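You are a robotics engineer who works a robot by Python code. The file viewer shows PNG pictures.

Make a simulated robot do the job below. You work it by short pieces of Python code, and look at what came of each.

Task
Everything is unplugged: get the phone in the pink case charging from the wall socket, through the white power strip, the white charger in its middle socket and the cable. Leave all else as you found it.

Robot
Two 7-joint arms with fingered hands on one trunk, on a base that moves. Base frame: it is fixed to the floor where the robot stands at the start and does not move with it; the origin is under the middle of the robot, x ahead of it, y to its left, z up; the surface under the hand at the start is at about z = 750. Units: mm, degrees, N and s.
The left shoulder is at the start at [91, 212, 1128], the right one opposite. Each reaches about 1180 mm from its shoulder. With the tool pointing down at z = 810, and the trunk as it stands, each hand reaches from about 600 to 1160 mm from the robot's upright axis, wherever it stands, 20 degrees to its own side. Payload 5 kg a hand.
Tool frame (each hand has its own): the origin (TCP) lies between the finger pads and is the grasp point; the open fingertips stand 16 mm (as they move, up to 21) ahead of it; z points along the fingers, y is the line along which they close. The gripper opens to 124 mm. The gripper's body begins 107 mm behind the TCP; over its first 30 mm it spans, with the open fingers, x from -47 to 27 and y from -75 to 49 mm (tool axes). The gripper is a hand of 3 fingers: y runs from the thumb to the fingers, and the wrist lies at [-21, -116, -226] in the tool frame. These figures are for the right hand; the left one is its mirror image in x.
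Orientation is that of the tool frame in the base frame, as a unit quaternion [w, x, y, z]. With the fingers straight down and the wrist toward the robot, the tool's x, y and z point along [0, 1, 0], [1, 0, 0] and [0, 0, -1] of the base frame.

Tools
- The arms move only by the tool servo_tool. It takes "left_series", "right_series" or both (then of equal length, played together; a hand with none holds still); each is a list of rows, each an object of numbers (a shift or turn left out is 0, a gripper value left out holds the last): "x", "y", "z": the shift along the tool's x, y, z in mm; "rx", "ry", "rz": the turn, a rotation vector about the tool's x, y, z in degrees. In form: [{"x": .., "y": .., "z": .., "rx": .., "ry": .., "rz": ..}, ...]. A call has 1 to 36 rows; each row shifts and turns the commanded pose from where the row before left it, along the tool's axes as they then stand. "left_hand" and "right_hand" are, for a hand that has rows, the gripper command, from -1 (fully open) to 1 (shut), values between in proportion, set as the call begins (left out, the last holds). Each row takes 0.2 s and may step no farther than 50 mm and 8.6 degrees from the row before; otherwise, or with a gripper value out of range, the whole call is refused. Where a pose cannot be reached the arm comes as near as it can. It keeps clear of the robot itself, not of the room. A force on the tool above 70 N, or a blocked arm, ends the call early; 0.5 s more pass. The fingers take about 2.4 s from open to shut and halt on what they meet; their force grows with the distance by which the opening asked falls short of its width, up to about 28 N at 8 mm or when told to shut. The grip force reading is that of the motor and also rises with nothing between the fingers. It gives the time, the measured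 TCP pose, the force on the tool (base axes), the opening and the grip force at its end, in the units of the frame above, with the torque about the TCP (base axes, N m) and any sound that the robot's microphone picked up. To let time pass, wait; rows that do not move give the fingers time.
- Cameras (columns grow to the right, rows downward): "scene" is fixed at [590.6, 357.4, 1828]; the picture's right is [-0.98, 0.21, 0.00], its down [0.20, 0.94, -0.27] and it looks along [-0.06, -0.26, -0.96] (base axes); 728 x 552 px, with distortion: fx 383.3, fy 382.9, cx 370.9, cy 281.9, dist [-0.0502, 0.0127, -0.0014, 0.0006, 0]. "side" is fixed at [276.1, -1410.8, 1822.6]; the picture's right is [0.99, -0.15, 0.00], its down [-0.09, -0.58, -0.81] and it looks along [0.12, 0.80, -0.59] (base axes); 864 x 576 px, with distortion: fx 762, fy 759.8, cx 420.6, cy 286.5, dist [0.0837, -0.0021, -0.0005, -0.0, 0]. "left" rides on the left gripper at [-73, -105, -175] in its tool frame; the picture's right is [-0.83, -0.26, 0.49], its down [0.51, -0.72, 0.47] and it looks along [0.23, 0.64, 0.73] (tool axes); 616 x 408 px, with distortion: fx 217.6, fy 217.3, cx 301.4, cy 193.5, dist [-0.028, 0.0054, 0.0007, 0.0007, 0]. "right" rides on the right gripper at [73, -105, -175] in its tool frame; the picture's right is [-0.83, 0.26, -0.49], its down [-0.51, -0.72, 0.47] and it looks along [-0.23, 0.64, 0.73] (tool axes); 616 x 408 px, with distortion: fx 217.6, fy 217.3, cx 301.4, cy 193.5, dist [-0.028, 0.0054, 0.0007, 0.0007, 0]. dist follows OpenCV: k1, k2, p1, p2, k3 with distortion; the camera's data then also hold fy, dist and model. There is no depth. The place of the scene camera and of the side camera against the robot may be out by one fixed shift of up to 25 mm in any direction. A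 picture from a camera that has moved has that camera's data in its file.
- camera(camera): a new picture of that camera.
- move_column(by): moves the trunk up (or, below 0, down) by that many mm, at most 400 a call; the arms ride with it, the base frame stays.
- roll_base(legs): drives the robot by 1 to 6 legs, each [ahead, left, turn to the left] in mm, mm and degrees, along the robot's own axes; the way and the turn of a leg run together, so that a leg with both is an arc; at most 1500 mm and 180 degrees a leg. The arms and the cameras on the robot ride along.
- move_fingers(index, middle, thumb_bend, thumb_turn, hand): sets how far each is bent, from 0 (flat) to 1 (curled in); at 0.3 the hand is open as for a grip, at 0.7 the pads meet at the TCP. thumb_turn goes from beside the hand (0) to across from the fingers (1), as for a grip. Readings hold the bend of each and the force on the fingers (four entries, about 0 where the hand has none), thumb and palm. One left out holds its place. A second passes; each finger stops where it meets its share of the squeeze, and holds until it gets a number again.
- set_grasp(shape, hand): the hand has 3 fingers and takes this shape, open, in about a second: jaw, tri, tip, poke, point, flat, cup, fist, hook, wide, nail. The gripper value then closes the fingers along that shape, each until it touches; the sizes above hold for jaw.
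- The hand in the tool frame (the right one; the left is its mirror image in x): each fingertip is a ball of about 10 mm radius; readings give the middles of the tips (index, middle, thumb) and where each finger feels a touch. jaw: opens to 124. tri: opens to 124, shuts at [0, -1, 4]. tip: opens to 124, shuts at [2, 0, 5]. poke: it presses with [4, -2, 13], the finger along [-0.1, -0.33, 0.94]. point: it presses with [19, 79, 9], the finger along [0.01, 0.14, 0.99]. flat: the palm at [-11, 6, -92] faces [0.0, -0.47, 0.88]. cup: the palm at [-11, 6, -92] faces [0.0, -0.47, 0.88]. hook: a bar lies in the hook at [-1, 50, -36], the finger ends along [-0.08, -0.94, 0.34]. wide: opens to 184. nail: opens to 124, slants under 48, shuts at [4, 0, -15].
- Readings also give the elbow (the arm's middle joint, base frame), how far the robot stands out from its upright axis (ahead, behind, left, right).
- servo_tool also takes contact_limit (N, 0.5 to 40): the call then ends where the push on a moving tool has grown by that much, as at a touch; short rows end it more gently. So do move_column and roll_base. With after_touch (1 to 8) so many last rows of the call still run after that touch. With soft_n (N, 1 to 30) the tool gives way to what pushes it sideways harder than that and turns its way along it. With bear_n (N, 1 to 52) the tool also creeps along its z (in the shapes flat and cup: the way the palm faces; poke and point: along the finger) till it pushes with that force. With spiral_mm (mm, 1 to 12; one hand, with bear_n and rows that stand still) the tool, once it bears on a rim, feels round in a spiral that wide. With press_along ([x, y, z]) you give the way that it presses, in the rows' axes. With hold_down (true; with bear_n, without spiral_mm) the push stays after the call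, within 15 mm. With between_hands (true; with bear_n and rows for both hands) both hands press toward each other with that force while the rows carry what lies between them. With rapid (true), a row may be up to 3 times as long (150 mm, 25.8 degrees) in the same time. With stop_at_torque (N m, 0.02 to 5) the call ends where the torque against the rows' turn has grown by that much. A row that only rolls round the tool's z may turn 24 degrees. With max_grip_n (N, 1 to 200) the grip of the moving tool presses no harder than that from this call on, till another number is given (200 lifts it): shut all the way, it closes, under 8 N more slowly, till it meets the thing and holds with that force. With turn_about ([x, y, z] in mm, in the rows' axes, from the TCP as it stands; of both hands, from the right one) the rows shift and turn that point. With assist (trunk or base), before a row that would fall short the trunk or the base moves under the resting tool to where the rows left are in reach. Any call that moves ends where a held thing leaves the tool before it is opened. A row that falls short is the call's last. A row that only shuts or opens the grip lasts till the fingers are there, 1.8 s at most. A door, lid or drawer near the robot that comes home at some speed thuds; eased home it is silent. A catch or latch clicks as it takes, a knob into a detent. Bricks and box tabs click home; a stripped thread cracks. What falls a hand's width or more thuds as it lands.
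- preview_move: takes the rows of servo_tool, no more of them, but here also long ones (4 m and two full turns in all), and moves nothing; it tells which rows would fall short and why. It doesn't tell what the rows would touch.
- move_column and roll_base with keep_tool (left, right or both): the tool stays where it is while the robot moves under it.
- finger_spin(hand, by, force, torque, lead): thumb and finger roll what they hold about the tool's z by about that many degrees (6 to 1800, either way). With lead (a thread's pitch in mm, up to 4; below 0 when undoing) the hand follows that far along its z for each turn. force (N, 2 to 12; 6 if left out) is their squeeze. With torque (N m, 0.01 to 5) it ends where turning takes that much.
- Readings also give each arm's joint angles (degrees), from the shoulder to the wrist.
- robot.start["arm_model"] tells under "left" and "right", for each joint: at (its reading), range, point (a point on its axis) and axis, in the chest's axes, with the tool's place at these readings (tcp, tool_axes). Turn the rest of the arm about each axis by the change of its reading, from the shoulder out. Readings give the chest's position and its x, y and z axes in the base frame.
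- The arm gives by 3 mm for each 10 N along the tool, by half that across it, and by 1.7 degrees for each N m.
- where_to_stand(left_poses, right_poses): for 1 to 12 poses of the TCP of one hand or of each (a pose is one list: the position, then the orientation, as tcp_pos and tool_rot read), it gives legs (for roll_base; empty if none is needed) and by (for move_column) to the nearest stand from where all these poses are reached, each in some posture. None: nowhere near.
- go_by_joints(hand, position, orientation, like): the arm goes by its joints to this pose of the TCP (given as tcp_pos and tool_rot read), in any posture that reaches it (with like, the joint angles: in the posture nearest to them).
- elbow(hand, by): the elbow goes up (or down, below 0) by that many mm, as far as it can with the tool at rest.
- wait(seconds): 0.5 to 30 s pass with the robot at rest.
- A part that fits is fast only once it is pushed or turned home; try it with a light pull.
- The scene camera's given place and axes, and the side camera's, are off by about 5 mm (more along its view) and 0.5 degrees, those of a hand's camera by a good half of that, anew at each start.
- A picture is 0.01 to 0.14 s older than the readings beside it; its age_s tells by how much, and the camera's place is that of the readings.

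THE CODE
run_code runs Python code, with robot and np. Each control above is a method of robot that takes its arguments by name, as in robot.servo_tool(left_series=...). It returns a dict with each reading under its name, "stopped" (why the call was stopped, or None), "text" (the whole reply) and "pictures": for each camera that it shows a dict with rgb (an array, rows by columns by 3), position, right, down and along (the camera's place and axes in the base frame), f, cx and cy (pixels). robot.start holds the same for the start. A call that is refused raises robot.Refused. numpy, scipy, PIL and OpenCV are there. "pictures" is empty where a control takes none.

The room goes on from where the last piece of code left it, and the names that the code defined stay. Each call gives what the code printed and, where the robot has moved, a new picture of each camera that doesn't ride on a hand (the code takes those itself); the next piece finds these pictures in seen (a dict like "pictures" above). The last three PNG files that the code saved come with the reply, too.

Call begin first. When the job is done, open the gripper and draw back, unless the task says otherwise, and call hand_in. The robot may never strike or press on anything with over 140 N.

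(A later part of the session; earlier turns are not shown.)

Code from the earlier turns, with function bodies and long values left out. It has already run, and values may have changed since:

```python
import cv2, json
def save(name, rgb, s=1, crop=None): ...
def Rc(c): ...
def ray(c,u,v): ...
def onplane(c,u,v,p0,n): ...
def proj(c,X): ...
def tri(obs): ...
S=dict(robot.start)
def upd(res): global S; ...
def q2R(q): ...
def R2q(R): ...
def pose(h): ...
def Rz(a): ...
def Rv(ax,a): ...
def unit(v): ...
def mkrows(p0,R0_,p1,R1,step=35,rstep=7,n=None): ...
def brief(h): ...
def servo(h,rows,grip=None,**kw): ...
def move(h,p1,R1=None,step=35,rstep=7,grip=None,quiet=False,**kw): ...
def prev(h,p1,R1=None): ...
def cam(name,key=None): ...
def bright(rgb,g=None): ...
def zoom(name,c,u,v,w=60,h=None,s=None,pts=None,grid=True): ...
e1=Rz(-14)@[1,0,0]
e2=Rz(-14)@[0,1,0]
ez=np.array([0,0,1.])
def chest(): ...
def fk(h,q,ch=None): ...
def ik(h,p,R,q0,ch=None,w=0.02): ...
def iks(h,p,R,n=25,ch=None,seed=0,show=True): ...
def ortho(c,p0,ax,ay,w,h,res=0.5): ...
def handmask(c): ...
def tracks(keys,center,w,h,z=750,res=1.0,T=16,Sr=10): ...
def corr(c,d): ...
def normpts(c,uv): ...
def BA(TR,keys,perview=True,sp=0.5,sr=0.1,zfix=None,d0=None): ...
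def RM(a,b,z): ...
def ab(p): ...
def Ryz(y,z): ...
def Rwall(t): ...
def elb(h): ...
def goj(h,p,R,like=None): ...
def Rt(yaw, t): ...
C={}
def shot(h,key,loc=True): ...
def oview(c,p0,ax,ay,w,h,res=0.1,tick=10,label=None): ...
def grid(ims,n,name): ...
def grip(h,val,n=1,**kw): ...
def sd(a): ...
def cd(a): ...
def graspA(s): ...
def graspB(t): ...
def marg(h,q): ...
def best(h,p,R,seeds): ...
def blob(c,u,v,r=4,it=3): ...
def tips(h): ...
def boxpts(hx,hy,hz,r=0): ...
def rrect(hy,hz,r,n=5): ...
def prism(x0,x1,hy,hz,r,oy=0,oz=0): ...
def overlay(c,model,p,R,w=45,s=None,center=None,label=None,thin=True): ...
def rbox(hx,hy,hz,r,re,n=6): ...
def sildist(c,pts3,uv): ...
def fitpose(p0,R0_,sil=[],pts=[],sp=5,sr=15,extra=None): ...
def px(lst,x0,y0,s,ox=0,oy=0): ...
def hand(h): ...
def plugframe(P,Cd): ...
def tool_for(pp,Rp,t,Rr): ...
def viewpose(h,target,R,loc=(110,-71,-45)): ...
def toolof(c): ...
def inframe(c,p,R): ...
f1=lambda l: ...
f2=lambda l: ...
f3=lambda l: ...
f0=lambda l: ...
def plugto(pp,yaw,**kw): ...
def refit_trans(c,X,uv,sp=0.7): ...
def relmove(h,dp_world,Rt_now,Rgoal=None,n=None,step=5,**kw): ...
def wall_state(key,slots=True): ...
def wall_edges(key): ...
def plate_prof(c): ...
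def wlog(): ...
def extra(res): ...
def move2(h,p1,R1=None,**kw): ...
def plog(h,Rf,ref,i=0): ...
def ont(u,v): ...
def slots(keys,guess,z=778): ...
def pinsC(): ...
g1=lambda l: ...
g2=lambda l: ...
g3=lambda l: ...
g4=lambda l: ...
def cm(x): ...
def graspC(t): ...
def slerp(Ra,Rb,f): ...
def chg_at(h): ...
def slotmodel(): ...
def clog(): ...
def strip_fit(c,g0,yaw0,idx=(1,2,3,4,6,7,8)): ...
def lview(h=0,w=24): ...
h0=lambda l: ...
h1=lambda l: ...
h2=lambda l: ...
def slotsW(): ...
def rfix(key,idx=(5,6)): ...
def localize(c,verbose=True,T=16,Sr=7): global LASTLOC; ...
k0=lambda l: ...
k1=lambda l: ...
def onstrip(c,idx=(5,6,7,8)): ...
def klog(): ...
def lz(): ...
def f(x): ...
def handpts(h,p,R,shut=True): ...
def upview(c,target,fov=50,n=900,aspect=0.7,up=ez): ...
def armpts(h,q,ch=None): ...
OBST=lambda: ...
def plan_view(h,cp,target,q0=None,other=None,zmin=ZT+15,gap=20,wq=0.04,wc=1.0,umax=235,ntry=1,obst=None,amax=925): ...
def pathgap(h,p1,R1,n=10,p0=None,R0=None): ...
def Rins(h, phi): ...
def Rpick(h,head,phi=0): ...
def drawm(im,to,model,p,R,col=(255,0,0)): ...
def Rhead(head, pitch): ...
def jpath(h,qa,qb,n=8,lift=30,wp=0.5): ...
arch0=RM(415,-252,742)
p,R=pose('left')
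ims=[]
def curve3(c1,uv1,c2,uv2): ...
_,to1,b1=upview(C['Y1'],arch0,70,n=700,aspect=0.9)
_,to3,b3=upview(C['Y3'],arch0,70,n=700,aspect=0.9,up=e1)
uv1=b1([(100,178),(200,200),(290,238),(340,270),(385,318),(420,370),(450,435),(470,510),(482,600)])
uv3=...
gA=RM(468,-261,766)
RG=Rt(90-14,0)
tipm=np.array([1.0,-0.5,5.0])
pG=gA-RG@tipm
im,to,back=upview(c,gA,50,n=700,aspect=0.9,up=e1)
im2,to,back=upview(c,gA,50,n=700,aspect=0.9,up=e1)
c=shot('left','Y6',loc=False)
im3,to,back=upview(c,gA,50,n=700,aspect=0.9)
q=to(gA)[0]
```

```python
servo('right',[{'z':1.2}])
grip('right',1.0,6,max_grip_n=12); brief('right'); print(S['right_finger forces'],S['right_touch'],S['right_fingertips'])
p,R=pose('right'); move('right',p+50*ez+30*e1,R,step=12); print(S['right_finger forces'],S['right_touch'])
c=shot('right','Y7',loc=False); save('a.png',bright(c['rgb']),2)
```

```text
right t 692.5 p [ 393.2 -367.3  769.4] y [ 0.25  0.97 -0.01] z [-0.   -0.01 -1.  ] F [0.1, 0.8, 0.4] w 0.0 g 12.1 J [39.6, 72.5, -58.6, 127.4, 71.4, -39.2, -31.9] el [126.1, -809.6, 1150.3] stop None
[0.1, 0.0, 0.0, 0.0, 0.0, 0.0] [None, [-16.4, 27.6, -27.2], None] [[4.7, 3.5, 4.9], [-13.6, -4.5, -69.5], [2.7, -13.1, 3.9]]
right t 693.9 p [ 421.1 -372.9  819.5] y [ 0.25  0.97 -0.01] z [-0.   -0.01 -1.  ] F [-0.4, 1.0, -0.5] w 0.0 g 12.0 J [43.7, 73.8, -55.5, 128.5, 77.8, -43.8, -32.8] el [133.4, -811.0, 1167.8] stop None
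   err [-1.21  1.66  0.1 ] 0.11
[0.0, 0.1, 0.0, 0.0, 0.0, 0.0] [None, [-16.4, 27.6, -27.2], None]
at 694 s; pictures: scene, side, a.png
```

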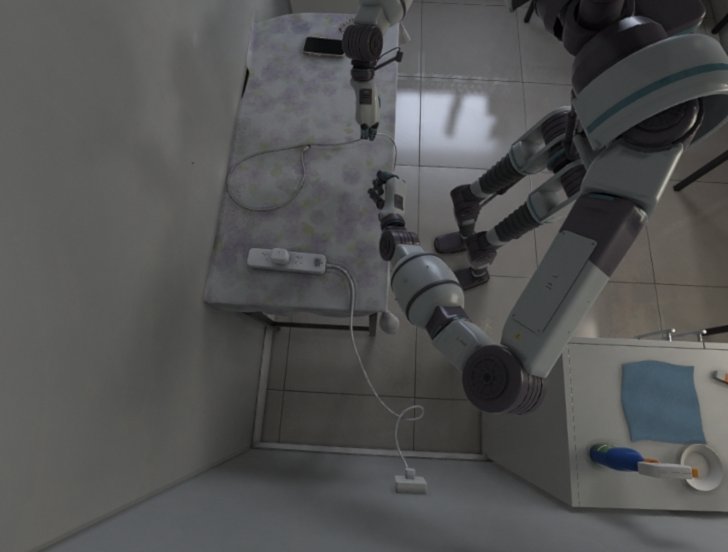

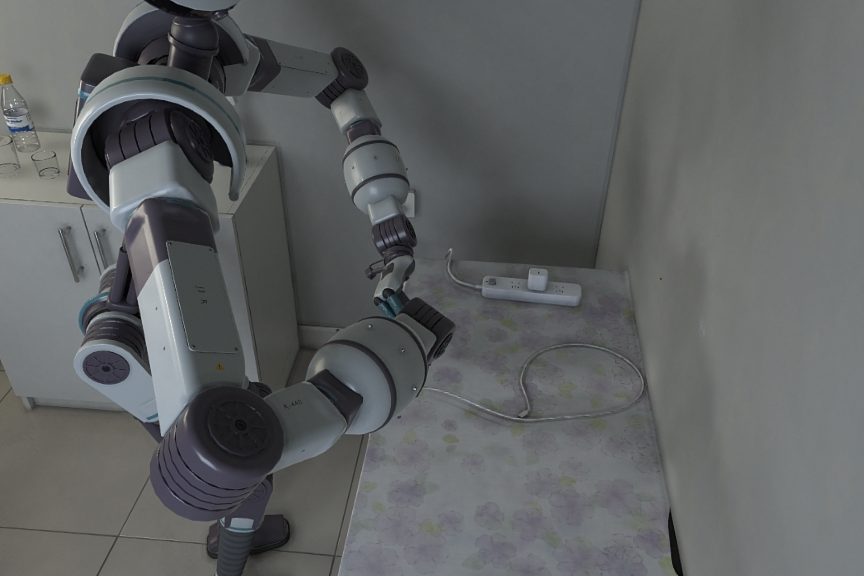

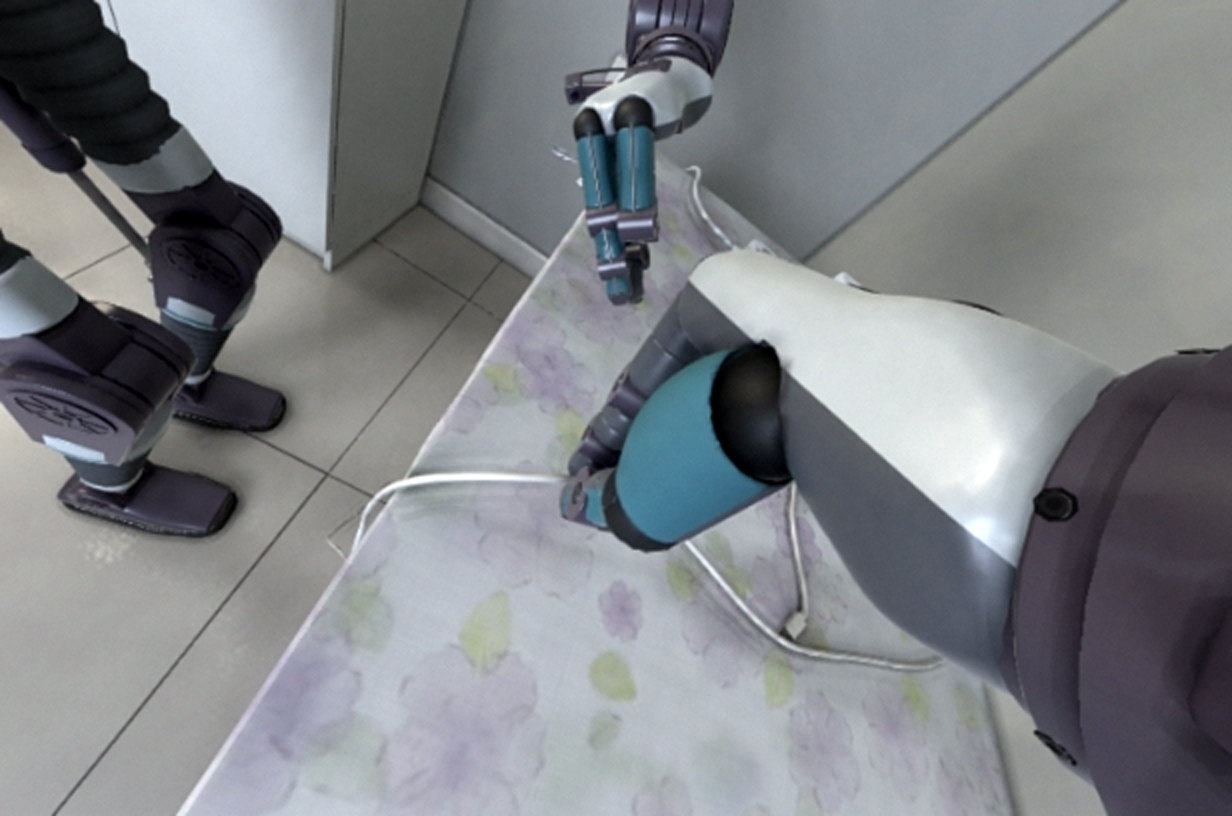

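```python
p,R=pose('right'); c=shot('left','Y8',loc=False); im3,to,back=upview(c,p+R@tipm,60,n=900,aspect=0.8)
c=shot('right','Y7',loc=False); im4,to,back=upview(c,p+R@tipm,40,n=900,aspect=0.8,up=e1)
grid([im3,im4],2,'a.png')
```

```text
at 695 s; pictures: a.png
```

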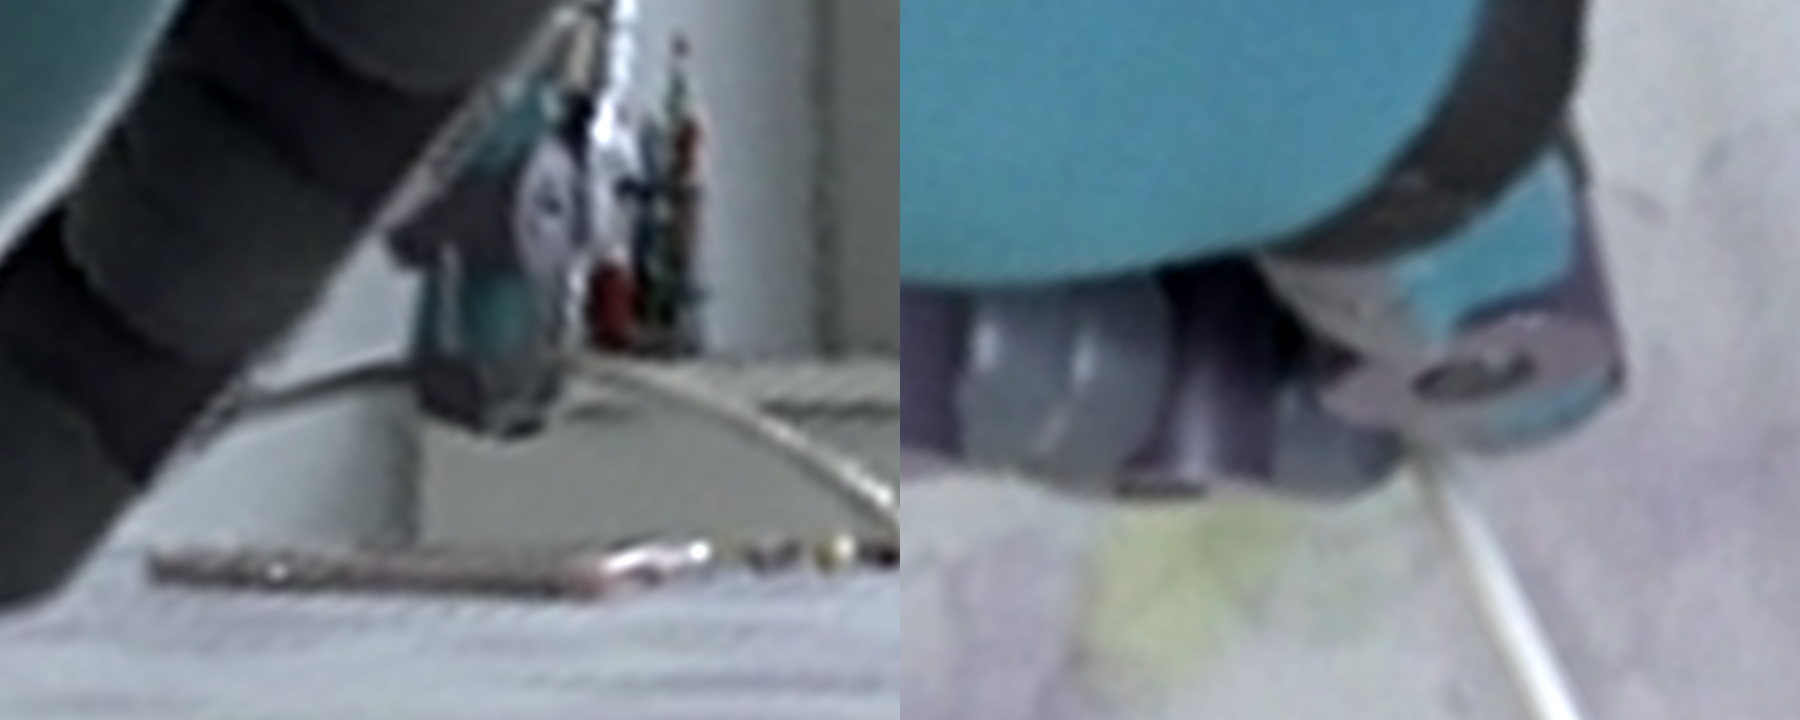

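```python
def Rlean(h,head,lean): return Rpick(h,head,lean)
R1_=Rlean('right',-20,25); R2_=Rlean('right',-35,50)
for p_,R_ in [(RM(620,-380,960),R1_),(RM(740,-500,1150),R2_)]:
    print(best('right',p_,R_,[S['right_joint angles']]))
move('right',RM(620,-370,950),R1_,step=18); elb('right')
c=shot('left','Y9',loc=False); save('a.png',bright(c['rgb']),2)
```

```text
(np.float64(8.282141491758608), array([ 51.93,  94.52, -55.11, 135.72,  50.93, -31.28,  -2.99]))
(np.float64(11.67185776331192), array([ 66.52, 100.59, -50.08, 132.33,  41.45, -43.1 ,   1.92]))
right t 697.9 p [ 513.4 -510.3  950.4] y [0.56 0.83 0.  ] z [ 0.36 -0.24 -0.9 ] F [0.1, -0.6, -0.6] w 0.0 g 12.2 J [44.0, 93.2, -48.3, 135.5, 47.7, -31.5, -0.7] el [74.9, -840.2, 1315.7] stop None
   err [ 1.33 -1.3   0.4 ] 0.36
   elbow room [ 275.94 -797.12 1315.7 ]
at 698 s; pictures: scene, side, a.png
```

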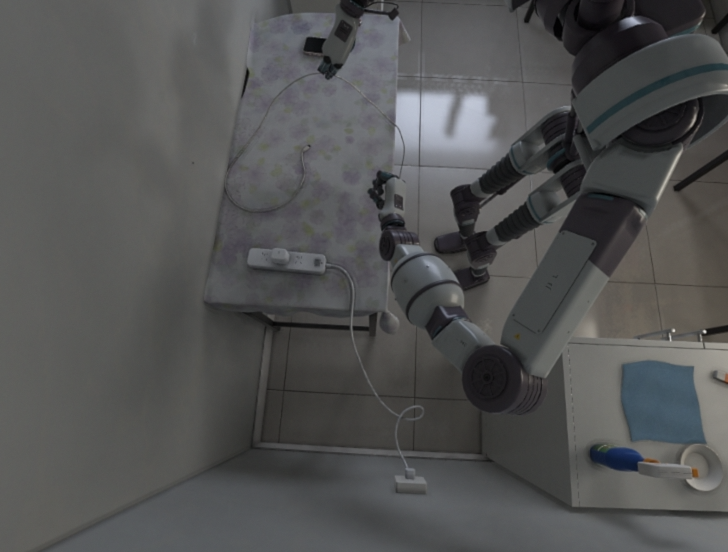

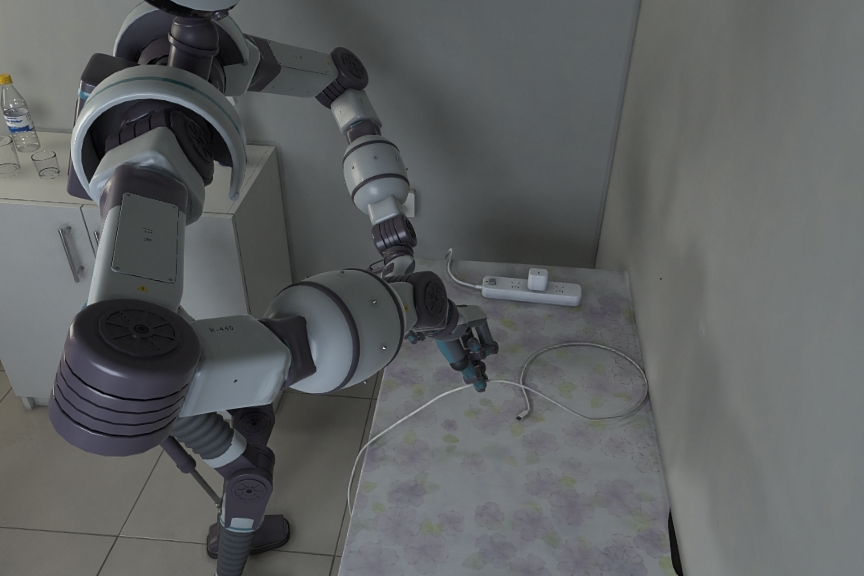

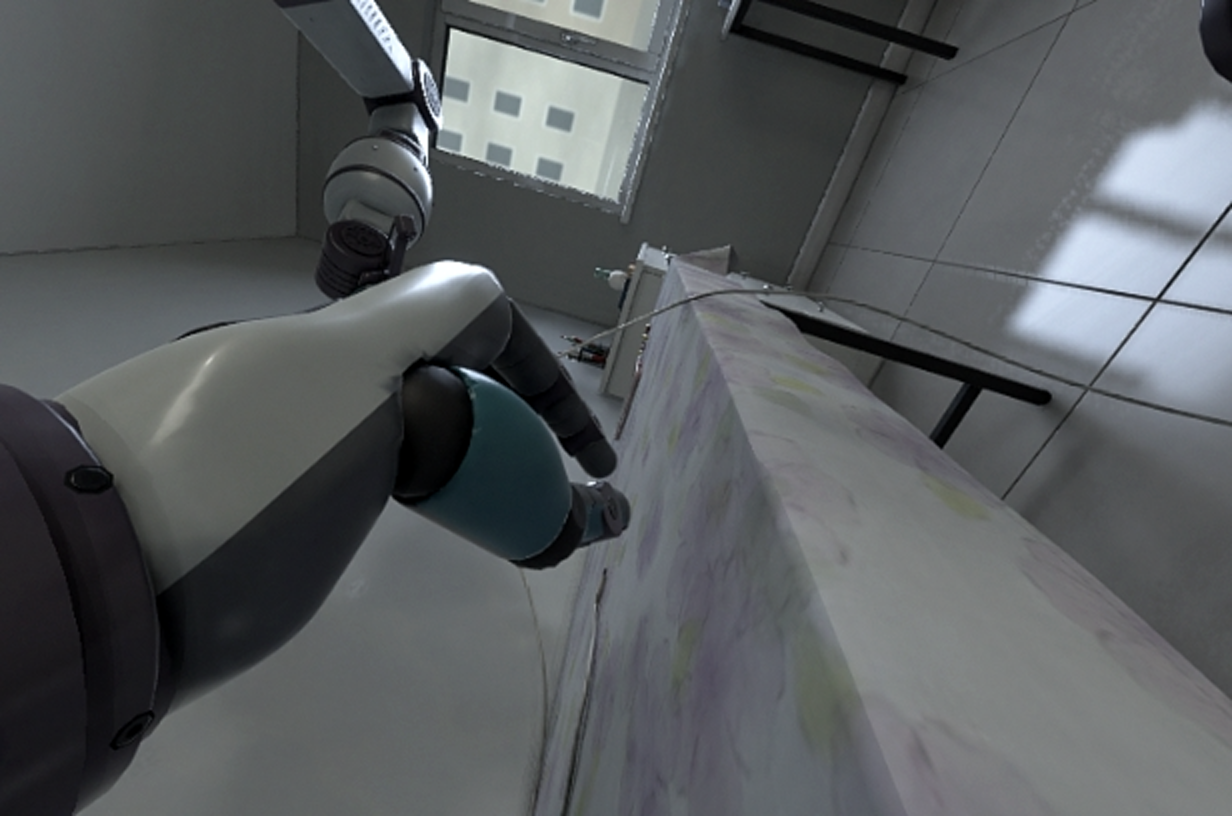

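```python
R2_=Rlean('right',-10,50); p2=RM(760,-310,1240)
print(best('right',p2,R2_,[S['right_joint angles']]))
move('right',p2,R2_,step=18); elb('right')
RLg=Rlean('left',0,35); print(best('left',RM(460,-310,810),RLg,[S['left_joint angles']]))
move('left',RM(400,-230,860),RLg); c=shot('left','Z1',loc=False); save('a.png',bright(c['rgb']),2)
```

```text
(np.float64(14.697694090307863), array([ 75.49,  76.74, -37.81, 129.3 ,  65.52, -57.15, -29.52]))
right t 705.2 p [ 664.4 -485.9 1238. ] y [ 0.41  0.91 -0.  ] z [ 0.69 -0.31 -0.65] F [-0.1, 0.8, -0.2] w 0.0 g 12.1 J [69.3, 74.5, -30.7, 128.8, 65.6, -59.7, -31.2] el [181.2, -819.4, 1239.0] stop None
   err [ 1.97 -1.25 -2.  ] 0.55
   elbow room [ 374.05 -751.22 1239.  ]
(np.float64(22.225515437759427), array([  71.78,   14.96, -102.03,  121.77,    9.95,  -58.48,    4.03]))
left t 707.2 p [ 333.5 -320.4  859.1] y [-0.24 -0.97  0.  ] z [ 0.55 -0.14 -0.82] F [-0.8, -0.1, -1.0] w 6.6 g 0.1 J [60.0, 26.5, -91.0, 137.0, 11.1, -65.8, -9.3] el [336.8, 245.9, 966.3] stop None
   err [ 1.02 -0.46 -0.9 ] 0.23
at 708 s; pictures: scene, side, a.png
```

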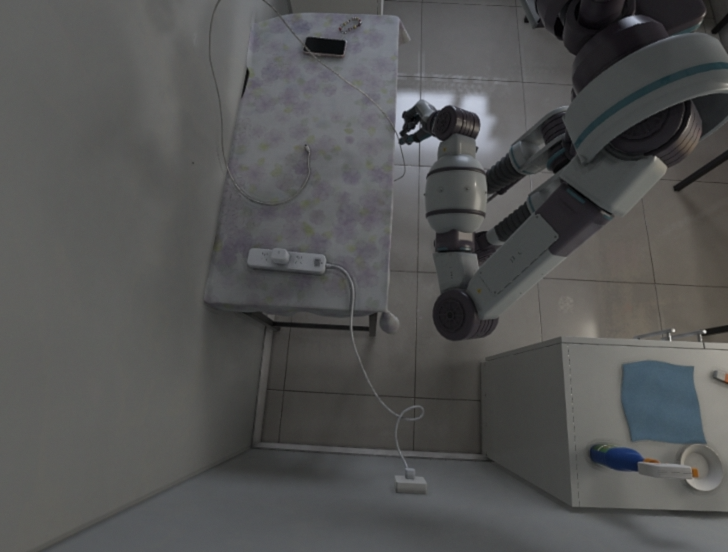

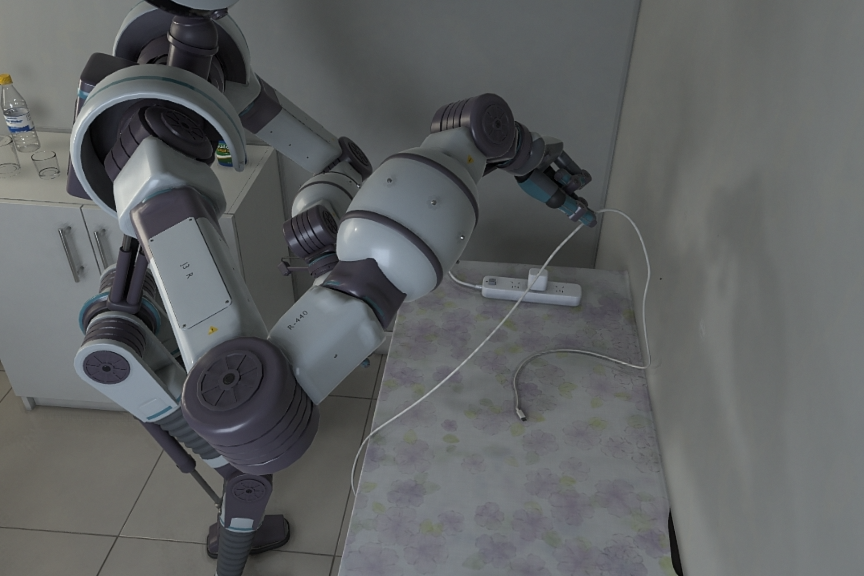

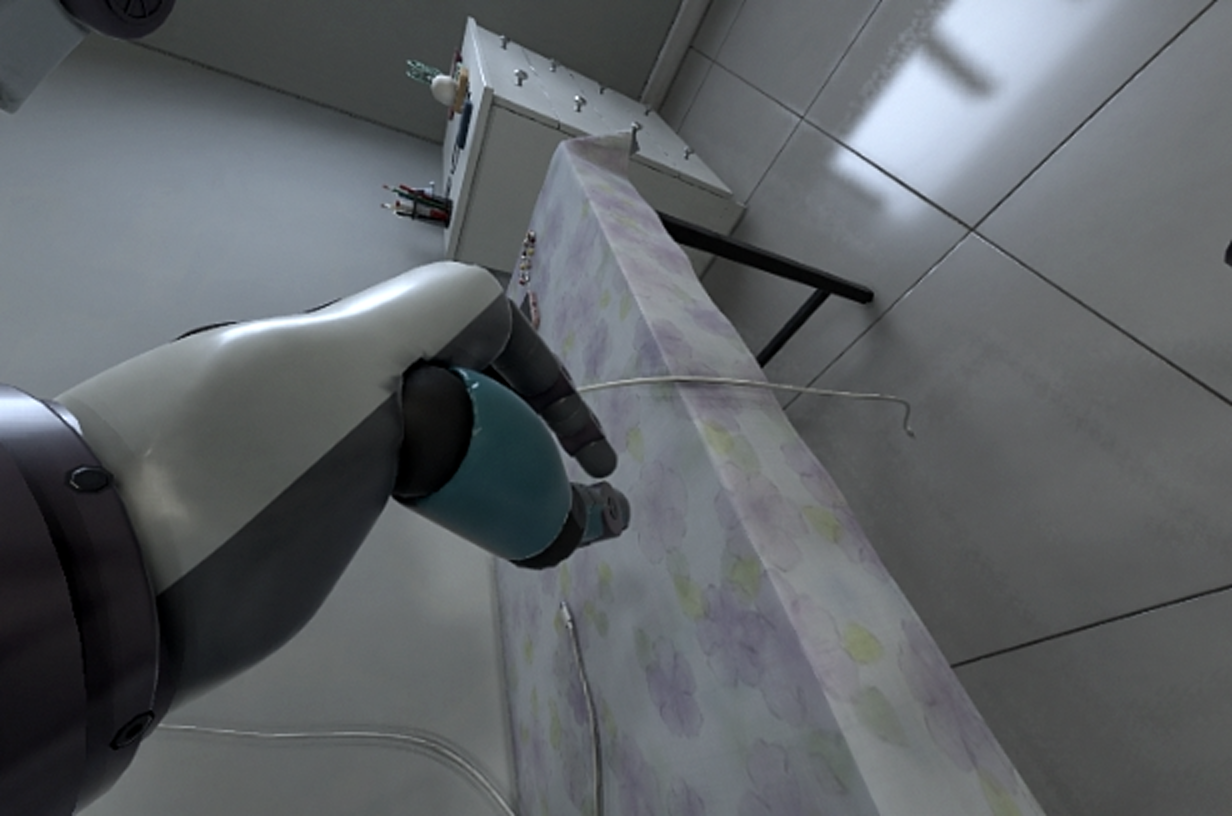

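```python
grip('left',0.4,3,max_grip_n=12)
move('left',RM(400,-330,880),Rlean('left',0,20)); c=shot('left','Z2',loc=False); save('a.png',bright(c['rgb']),2)
c=shot('right','Z3',loc=False); save('b.png',bright(c['rgb']),2)
print(ab(C['Z1']['position']),ab(C['Z2']['position']))
```

```text
left t 710.7 p [ 309.9 -415.6  880.8] y [-0.24 -0.97 -0.01] z [ 0.33 -0.08 -0.94] F [-0.1, 1.0, -0.2] w 35.7 g 0.1 J [63.1, 10.9, -86.2, 127.7, 29.6, -74.5, -4.9] el [378.1, 118.7, 960.0] stop None
   err [1.62 1.37 0.8 ] 0.37
[ 238.62 -128.22  959.2 ] [ 269.67 -226.74 1018.27]
at 711 s; pictures: scene, side, a.png, b.png
```

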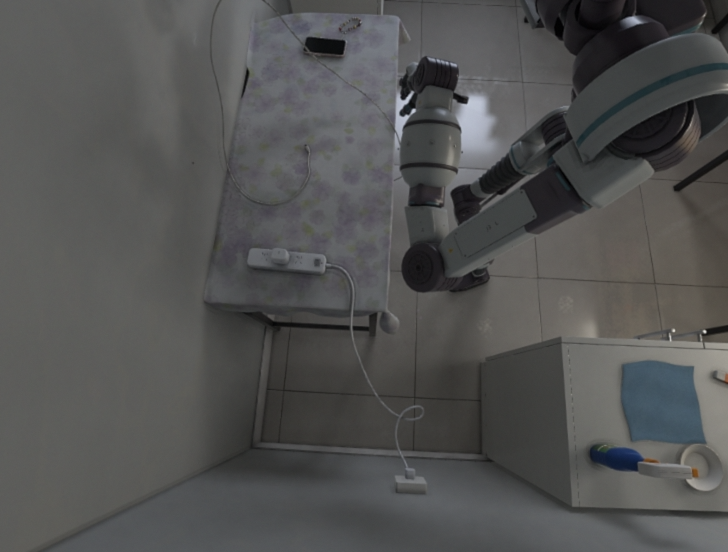

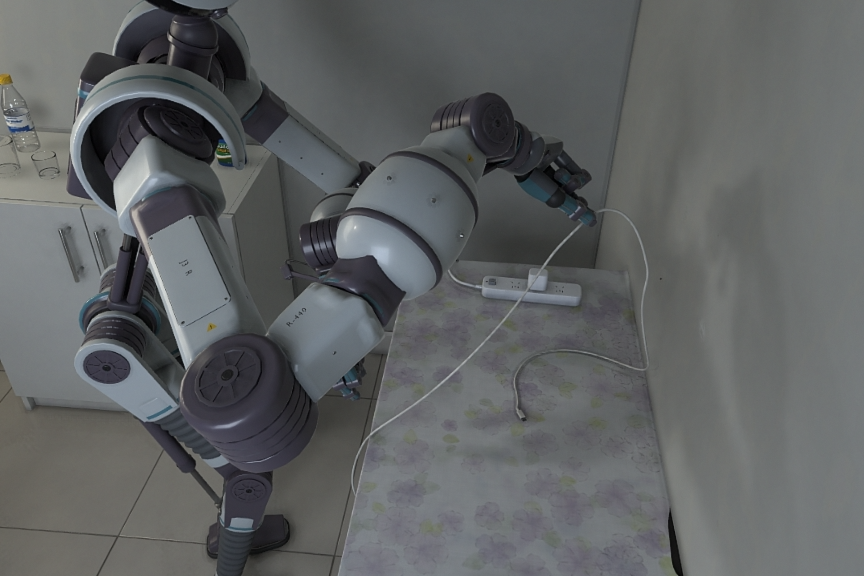

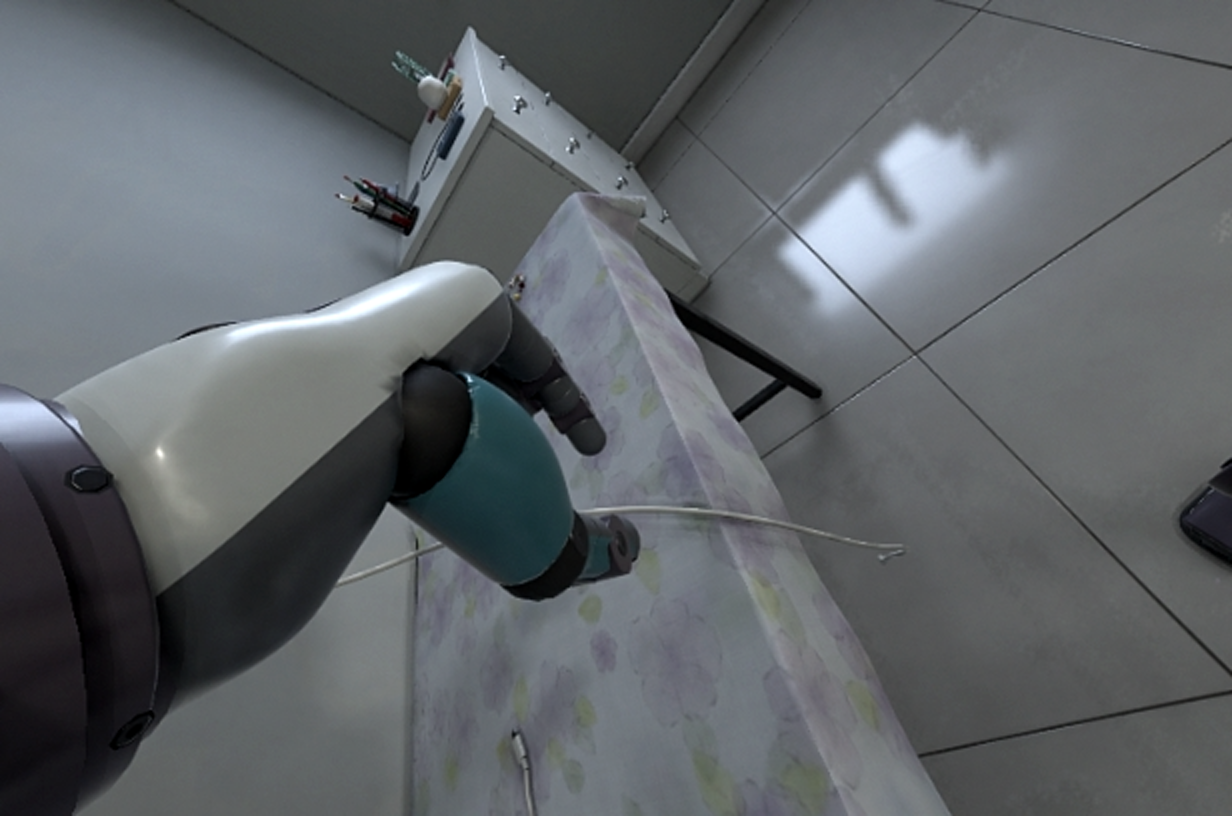

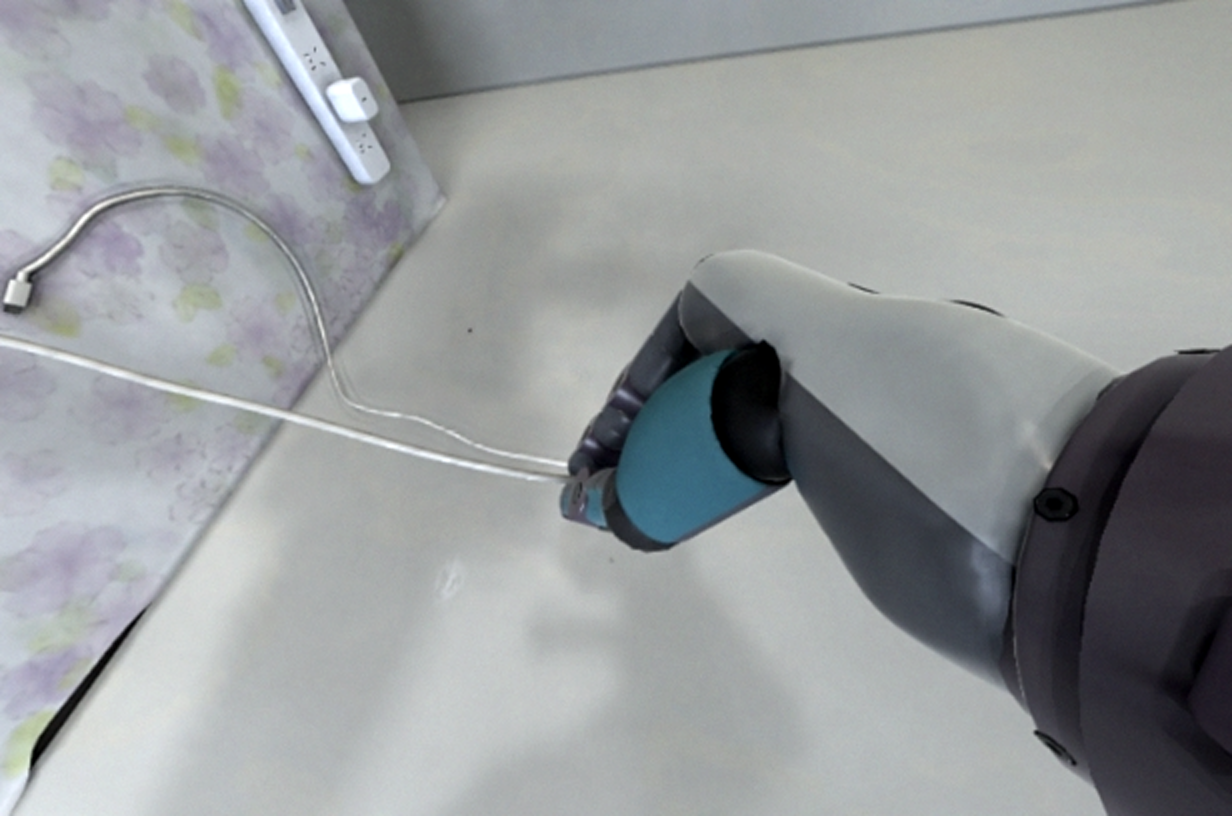

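```python
h2=lambda L:(np.array(L,float)+.5)/2-.5-0.25
X,res=tri([(C['Z1'],*h2([(912,435)])[0]),(C['Z2'],*h2([(882,559)])[0])]); print('connector',ab(X),res)
uv2=h2([(590,511),(630,510),(670,510),(710,513),(750,518),(790,526),(830,535),(870,545),(900,547)])
uv1=h2([(580,390),(610,384),(640,380),(680,378),(720,380),(760,384),(800,389),(850,395),(890,397),(905,401)])
CV=curve3(C['Z2'],uv2,C['Z1'],uv1)
print('with side')
uvs=np.array([(352,480),(356,458),(367,438),(385,424),(410,408),(440,385),(470,357),(500,325)],float)
CV2=curve3(C['Z2'],uv2[:6],seen['side'],uvs)
```

```text
connector [ 433.95 -316.86  405.57] [0.92 0.92]
[ 477.  -367.   805.5] miss 9.2 0
[ 446.6 -347.3  805.1] miss 0.1 25
[ 430.2 -340.5  785. ] miss 0.0 75
[ 415.6 -332.4  763.5] miss 0.1 118
[ 404.7 -325.5  734.7] miss 0.1 163
[ 394.3 -316.5  704.1] miss 0.0 210
[ 385.1 -307.2  667.5] miss 0.0 261
[ 374.  -295.5  633. ] miss 0.1 303
[ 367.2 -292.5  586.5] miss 0.0 348
with side
[ 459.7 -351.5  828.3] miss 0.3 177
[ 444.9 -346.1  807.3] miss 0.2 156
[ 430.1 -340.3  785.2] miss 0.1 133
[ 416.3 -333.   762. ] miss 0.1 112
[ 405.8 -326.2  732.6] miss 0.2 90
[ 395.4 -317.3  701.4] miss 0.2 69
at 711 s; pictures: none, as the robot has not moved
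```

```python
gB=RM(448,-347.3,811.6); RB=Rlean('left',-21,28); tipL=np.array([-1.0,-0.5,5.0])
pB=gB-RB@tipL; print(best('left',pB,RB,[S['left_joint angles']]))
move('left',pB-50*RB[:,2],RB); c=shot('left','Z4',loc=False)
def mark(c,pts,w=45,n=700,up=ez,tg=None):
    im,to,back=upview(c,pts[0] if tg is None else tg,w,n=n,aspect=0.9,up=up)
    for i,X_ in enumerate(pts):
        q=to(X_)[0]; cv2.circle(im,(int(q[0]),int(q[1])),3,(255,0,0) if i==0 else (0,255,0),-1)
    return im
im=mark(c,[gB]+list(CV2[:4]))
move2('left',pB,RB,step=12); c=shot('left','Z5',loc=False); im2=mark(c,[gB]+list(CV2[:4]))
grid([im,im2],2,'a.png'); elb('left')
```

```text
(np.float64(27.41706343727421), array([ 68.76,  13.22, -92.38, 116.58,  41.03, -52.58, -30.88]))
left t 712.1 p [ 329.5 -431.5  860.8] y [-0.58 -0.82  0.  ] z [ 0.38 -0.27 -0.88] F [0.3, 0.6, -1.2] w 35.7 g 0.1 J [69.7, 13.9, -90.8, 122.8, 40.8, -57.2, -27.7] el [410.5, 144.0, 1003.3] stop None
   err [-0.46 -0.03  0.17] 0.3
left t 713.7 p [ 347.9 -444.5  816.2] y [-0.58 -0.82 -0.  ] z [ 0.39 -0.27 -0.88] F [0.1, 0.4, -0.3] w 35.7 g 0.0 J [68.4, 13.3, -92.3, 116.5, 40.7, -52.5, -31.3] el [404.3, 137.6, 993.9] stop None
   err [-1.29  0.43 -0.28]
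   elbow room [359.   231.32 993.9 ]
at 714 s; pictures: scene, side, a.png
```

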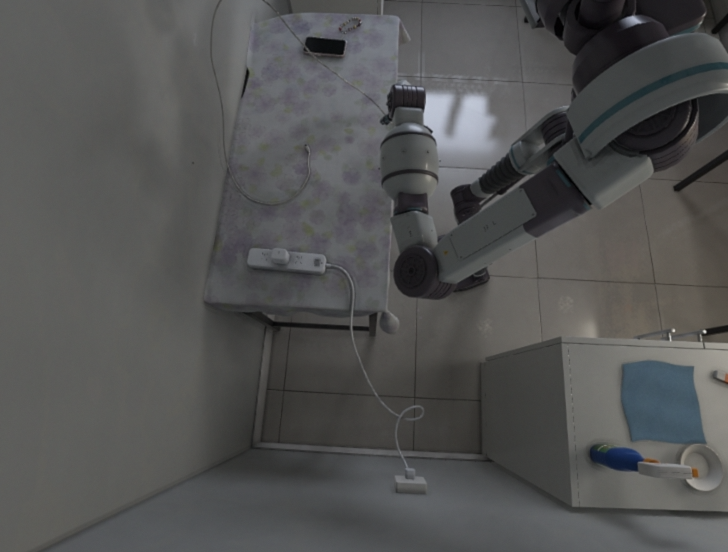

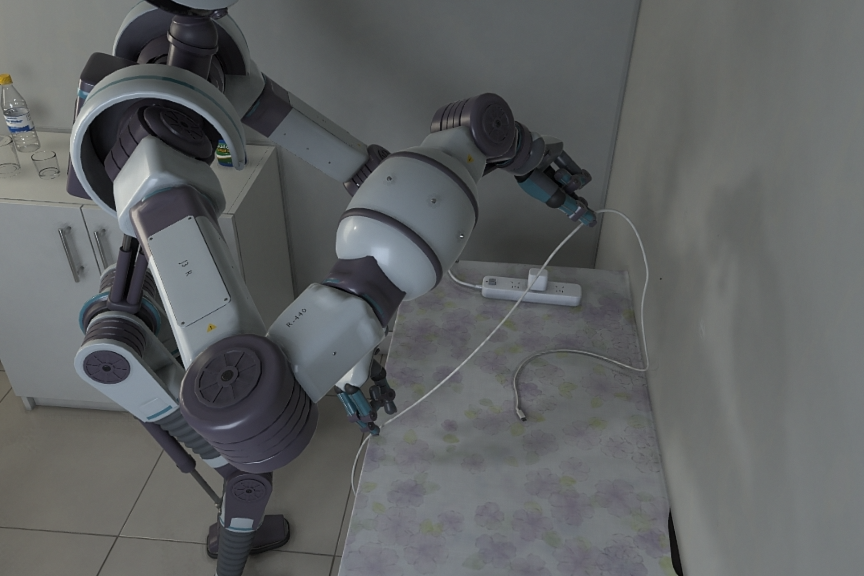

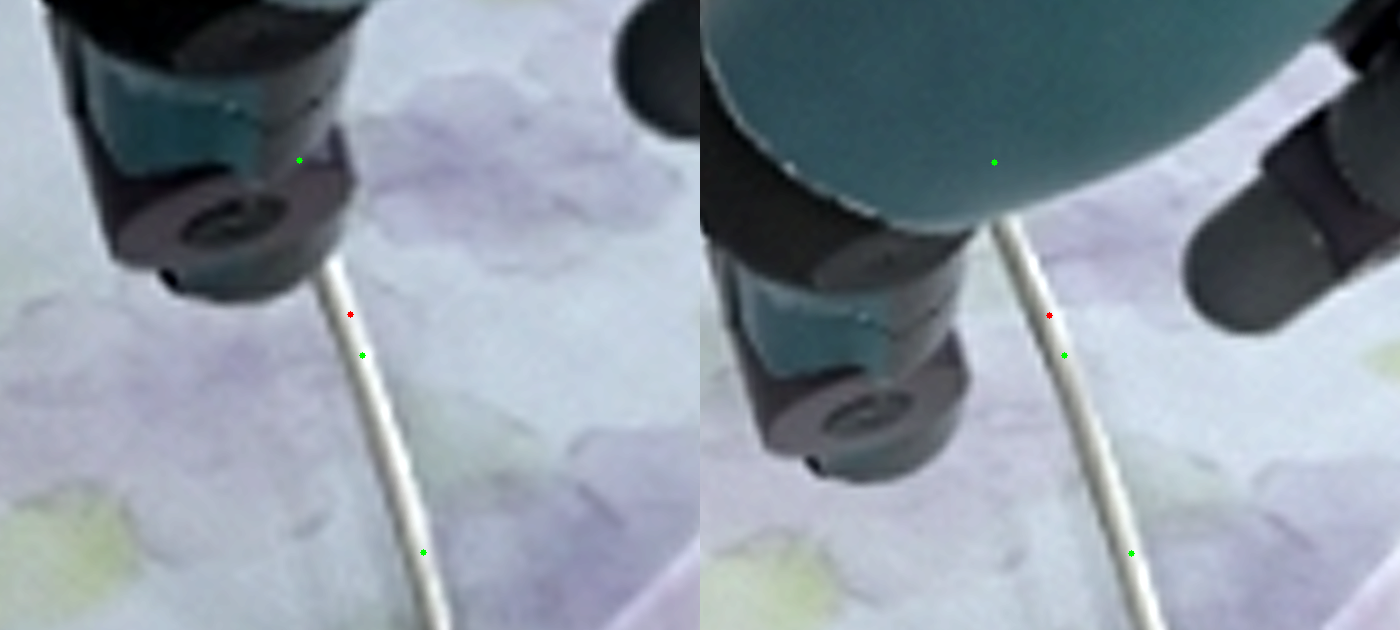

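```python
servo('left',[{'z':1.0}])
grip('left',1.0,6,max_grip_n=12); brief('left'); print(S['left_finger forces'],S['left_touch'],S['left_fingertips'])
q=S['left_joint angles']
WP=[(RM(410,-345,950),Rlean('left',-30,28)),(RM(400,-340,1120),Rlean('left',-35,40)),(RM(410,-330,1290),Rlean('left',-35,60))]
for p_,R_ in WP:
    m,q=best('left',p_,R_,[q]); print(m,q.round(0),ab(fk('left',q)[2][3]).round(0))
move('left',*WP[0],step=15); c=shot('left','Z6',loc=False); save('a.png',bright(c['rgb']),2)
```

```text
left t 717.0 p [ 350.7 -445.2  815.8] y [-0.58 -0.82 -0.  ] z [ 0.39 -0.27 -0.88] F [1.1, 0.9, -0.1] w 0.3 g 11.8 J [68.4, 13.3, -92.3, 116.5, 40.8, -52.5, -31.3] el [404.3, 137.6, 993.9] stop None
[0.0, 0.0, 0.0, 0.0, 0.0, 0.0] [[-2.5, 3.3, -8.3], None, [-3.3, -4.6, -6.5]] [[-3.9, 7.1, 5.3], [13.5, -3.9, -70.5], [-0.7, -7.0, 3.6]]
16.88136308254586 [ 78.  12. -87. 127.  55. -61. -32.] [ 413.  230. 1059.]
7.357787026583253 [ 89.  10. -75. 137.  62. -64. -30.] [ 457.  229. 1142.]
2.378692037452936 [ 97.  10. -61. 142.  60. -64. -29.] [ 477.  235. 1220.]
left t 719.5 p [ 311.7 -433.8  950. ] y [-0.69 -0.73 -0.  ] z [ 0.34 -0.32 -0.88] F [0.6, 0.2, -0.1] w 0.3 g 11.9 J [78.6, 11.4, -87.5, 127.3, 54.1, -60.5, -30.3] el [455.2, 122.9, 1061.3] stop None
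   err [-2.66  0.14  0.  ] 0.71
at 720 s; pictures: scene, side, a.png
```

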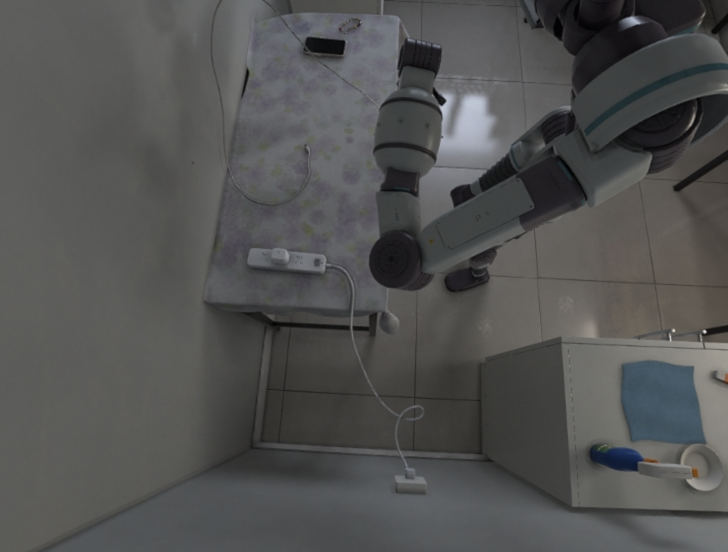

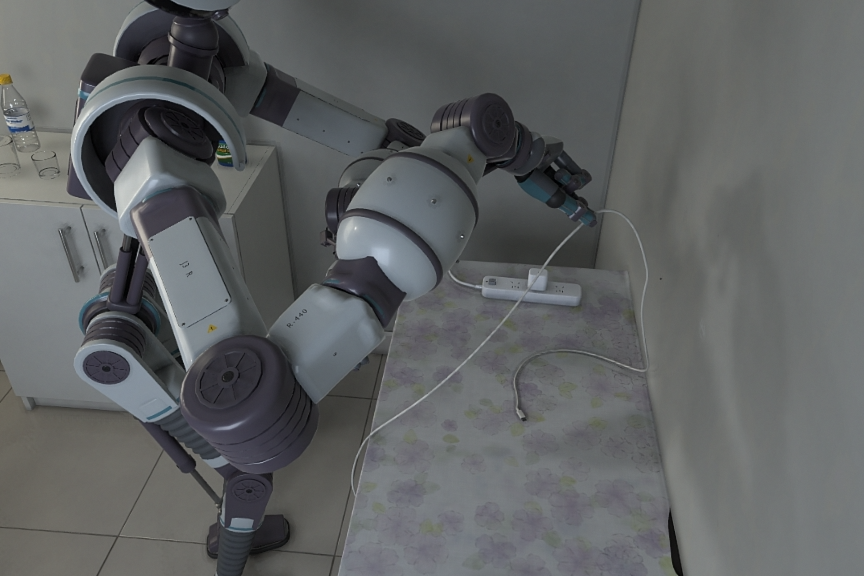

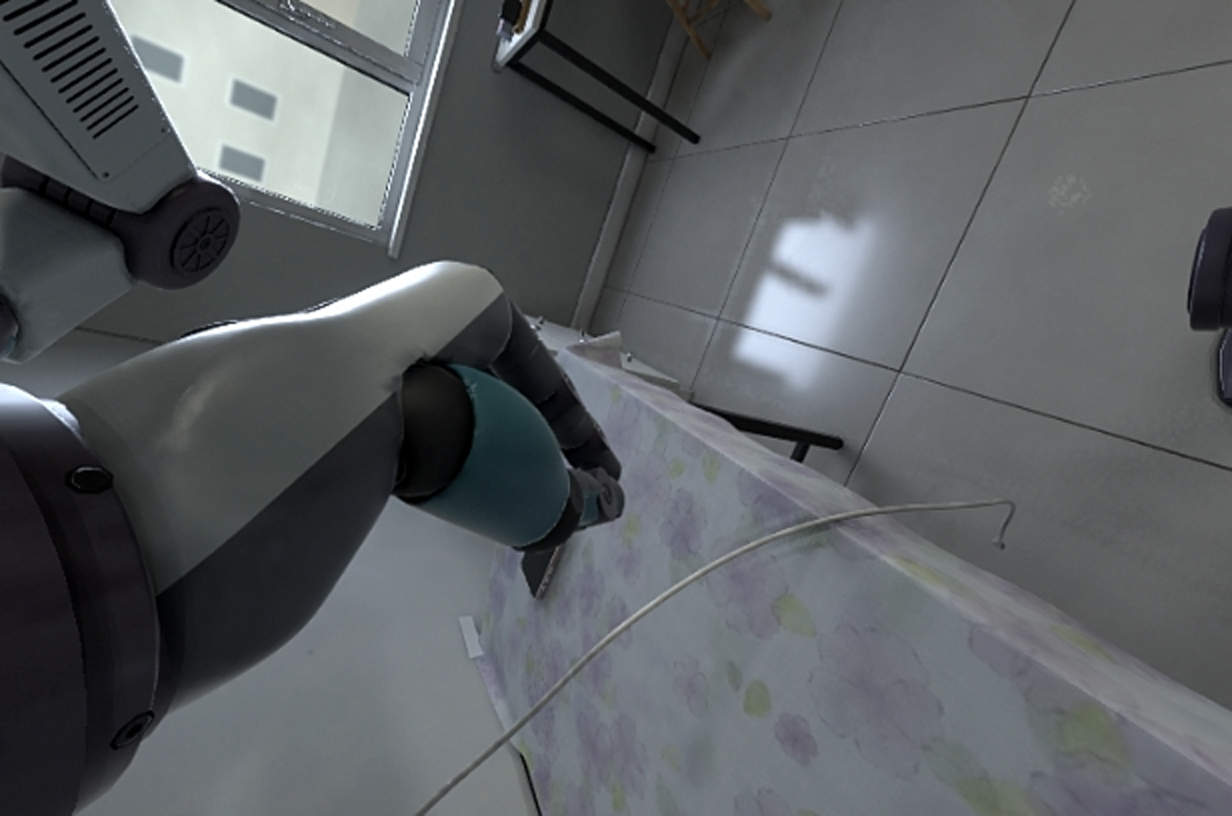

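```python
grip('left',0.4,4,max_grip_n=12)
move('left',pB-50*RB[:,2],RB,quiet=True); c=shot('left','Z4',loc=False); im=mark(c,[gB]+list(CV2[:4]))
move2('left',pB+4*RB[:,2],RB,step=12); c=shot('left','Z5',loc=False); im2=mark(c,[gB]+list(CV2[:4]))
p,R=toolof(c); print('cord in tool',R.T@(gB-p))
grip('left',0.8,4); c=shot('left','Z5',loc=False); im3=mark(c,[gB]+list(CV2[:4])); print(S['left_fingertips'])
grip('left',1.0,5); c=shot('left','Z5',loc=False); im4=mark(c,[gB]+list(CV2[:4])); print(S['left_fingertips'],S['left_finger forces'])
grid([im,im2,im3,im4],2,'a.png')
```

```text
left t 724.9 p [ 351.  -446.5  810.6] y [-0.57 -0.82 -0.  ] z [ 0.38 -0.27 -0.88] F [0.1, -0.4, 0.2] w 34.8 g 0.1 J [69.0, 13.1, -92.8, 116.1, 40.8, -52.3, -30.7] el [406.8, 133.7, 992.0] stop None
   err [ 0.28 -0.49 -2.35]
cord in tool [ 1.28 -2.37  0.39]
[[-3.5, 14.7, 4.6], [12.9, -4.5, -57.0], [-0.1, -17.5, 4.1]]
[[-4.2, 5.6, 4.9], [12.5, -4.0, -66.1], [1.5, -5.6, 3.7]] [0.0, 0.1, 0.0, 0.0, 0.0, 0.0]
at 729 s; pictures: scene, side, a.png
```

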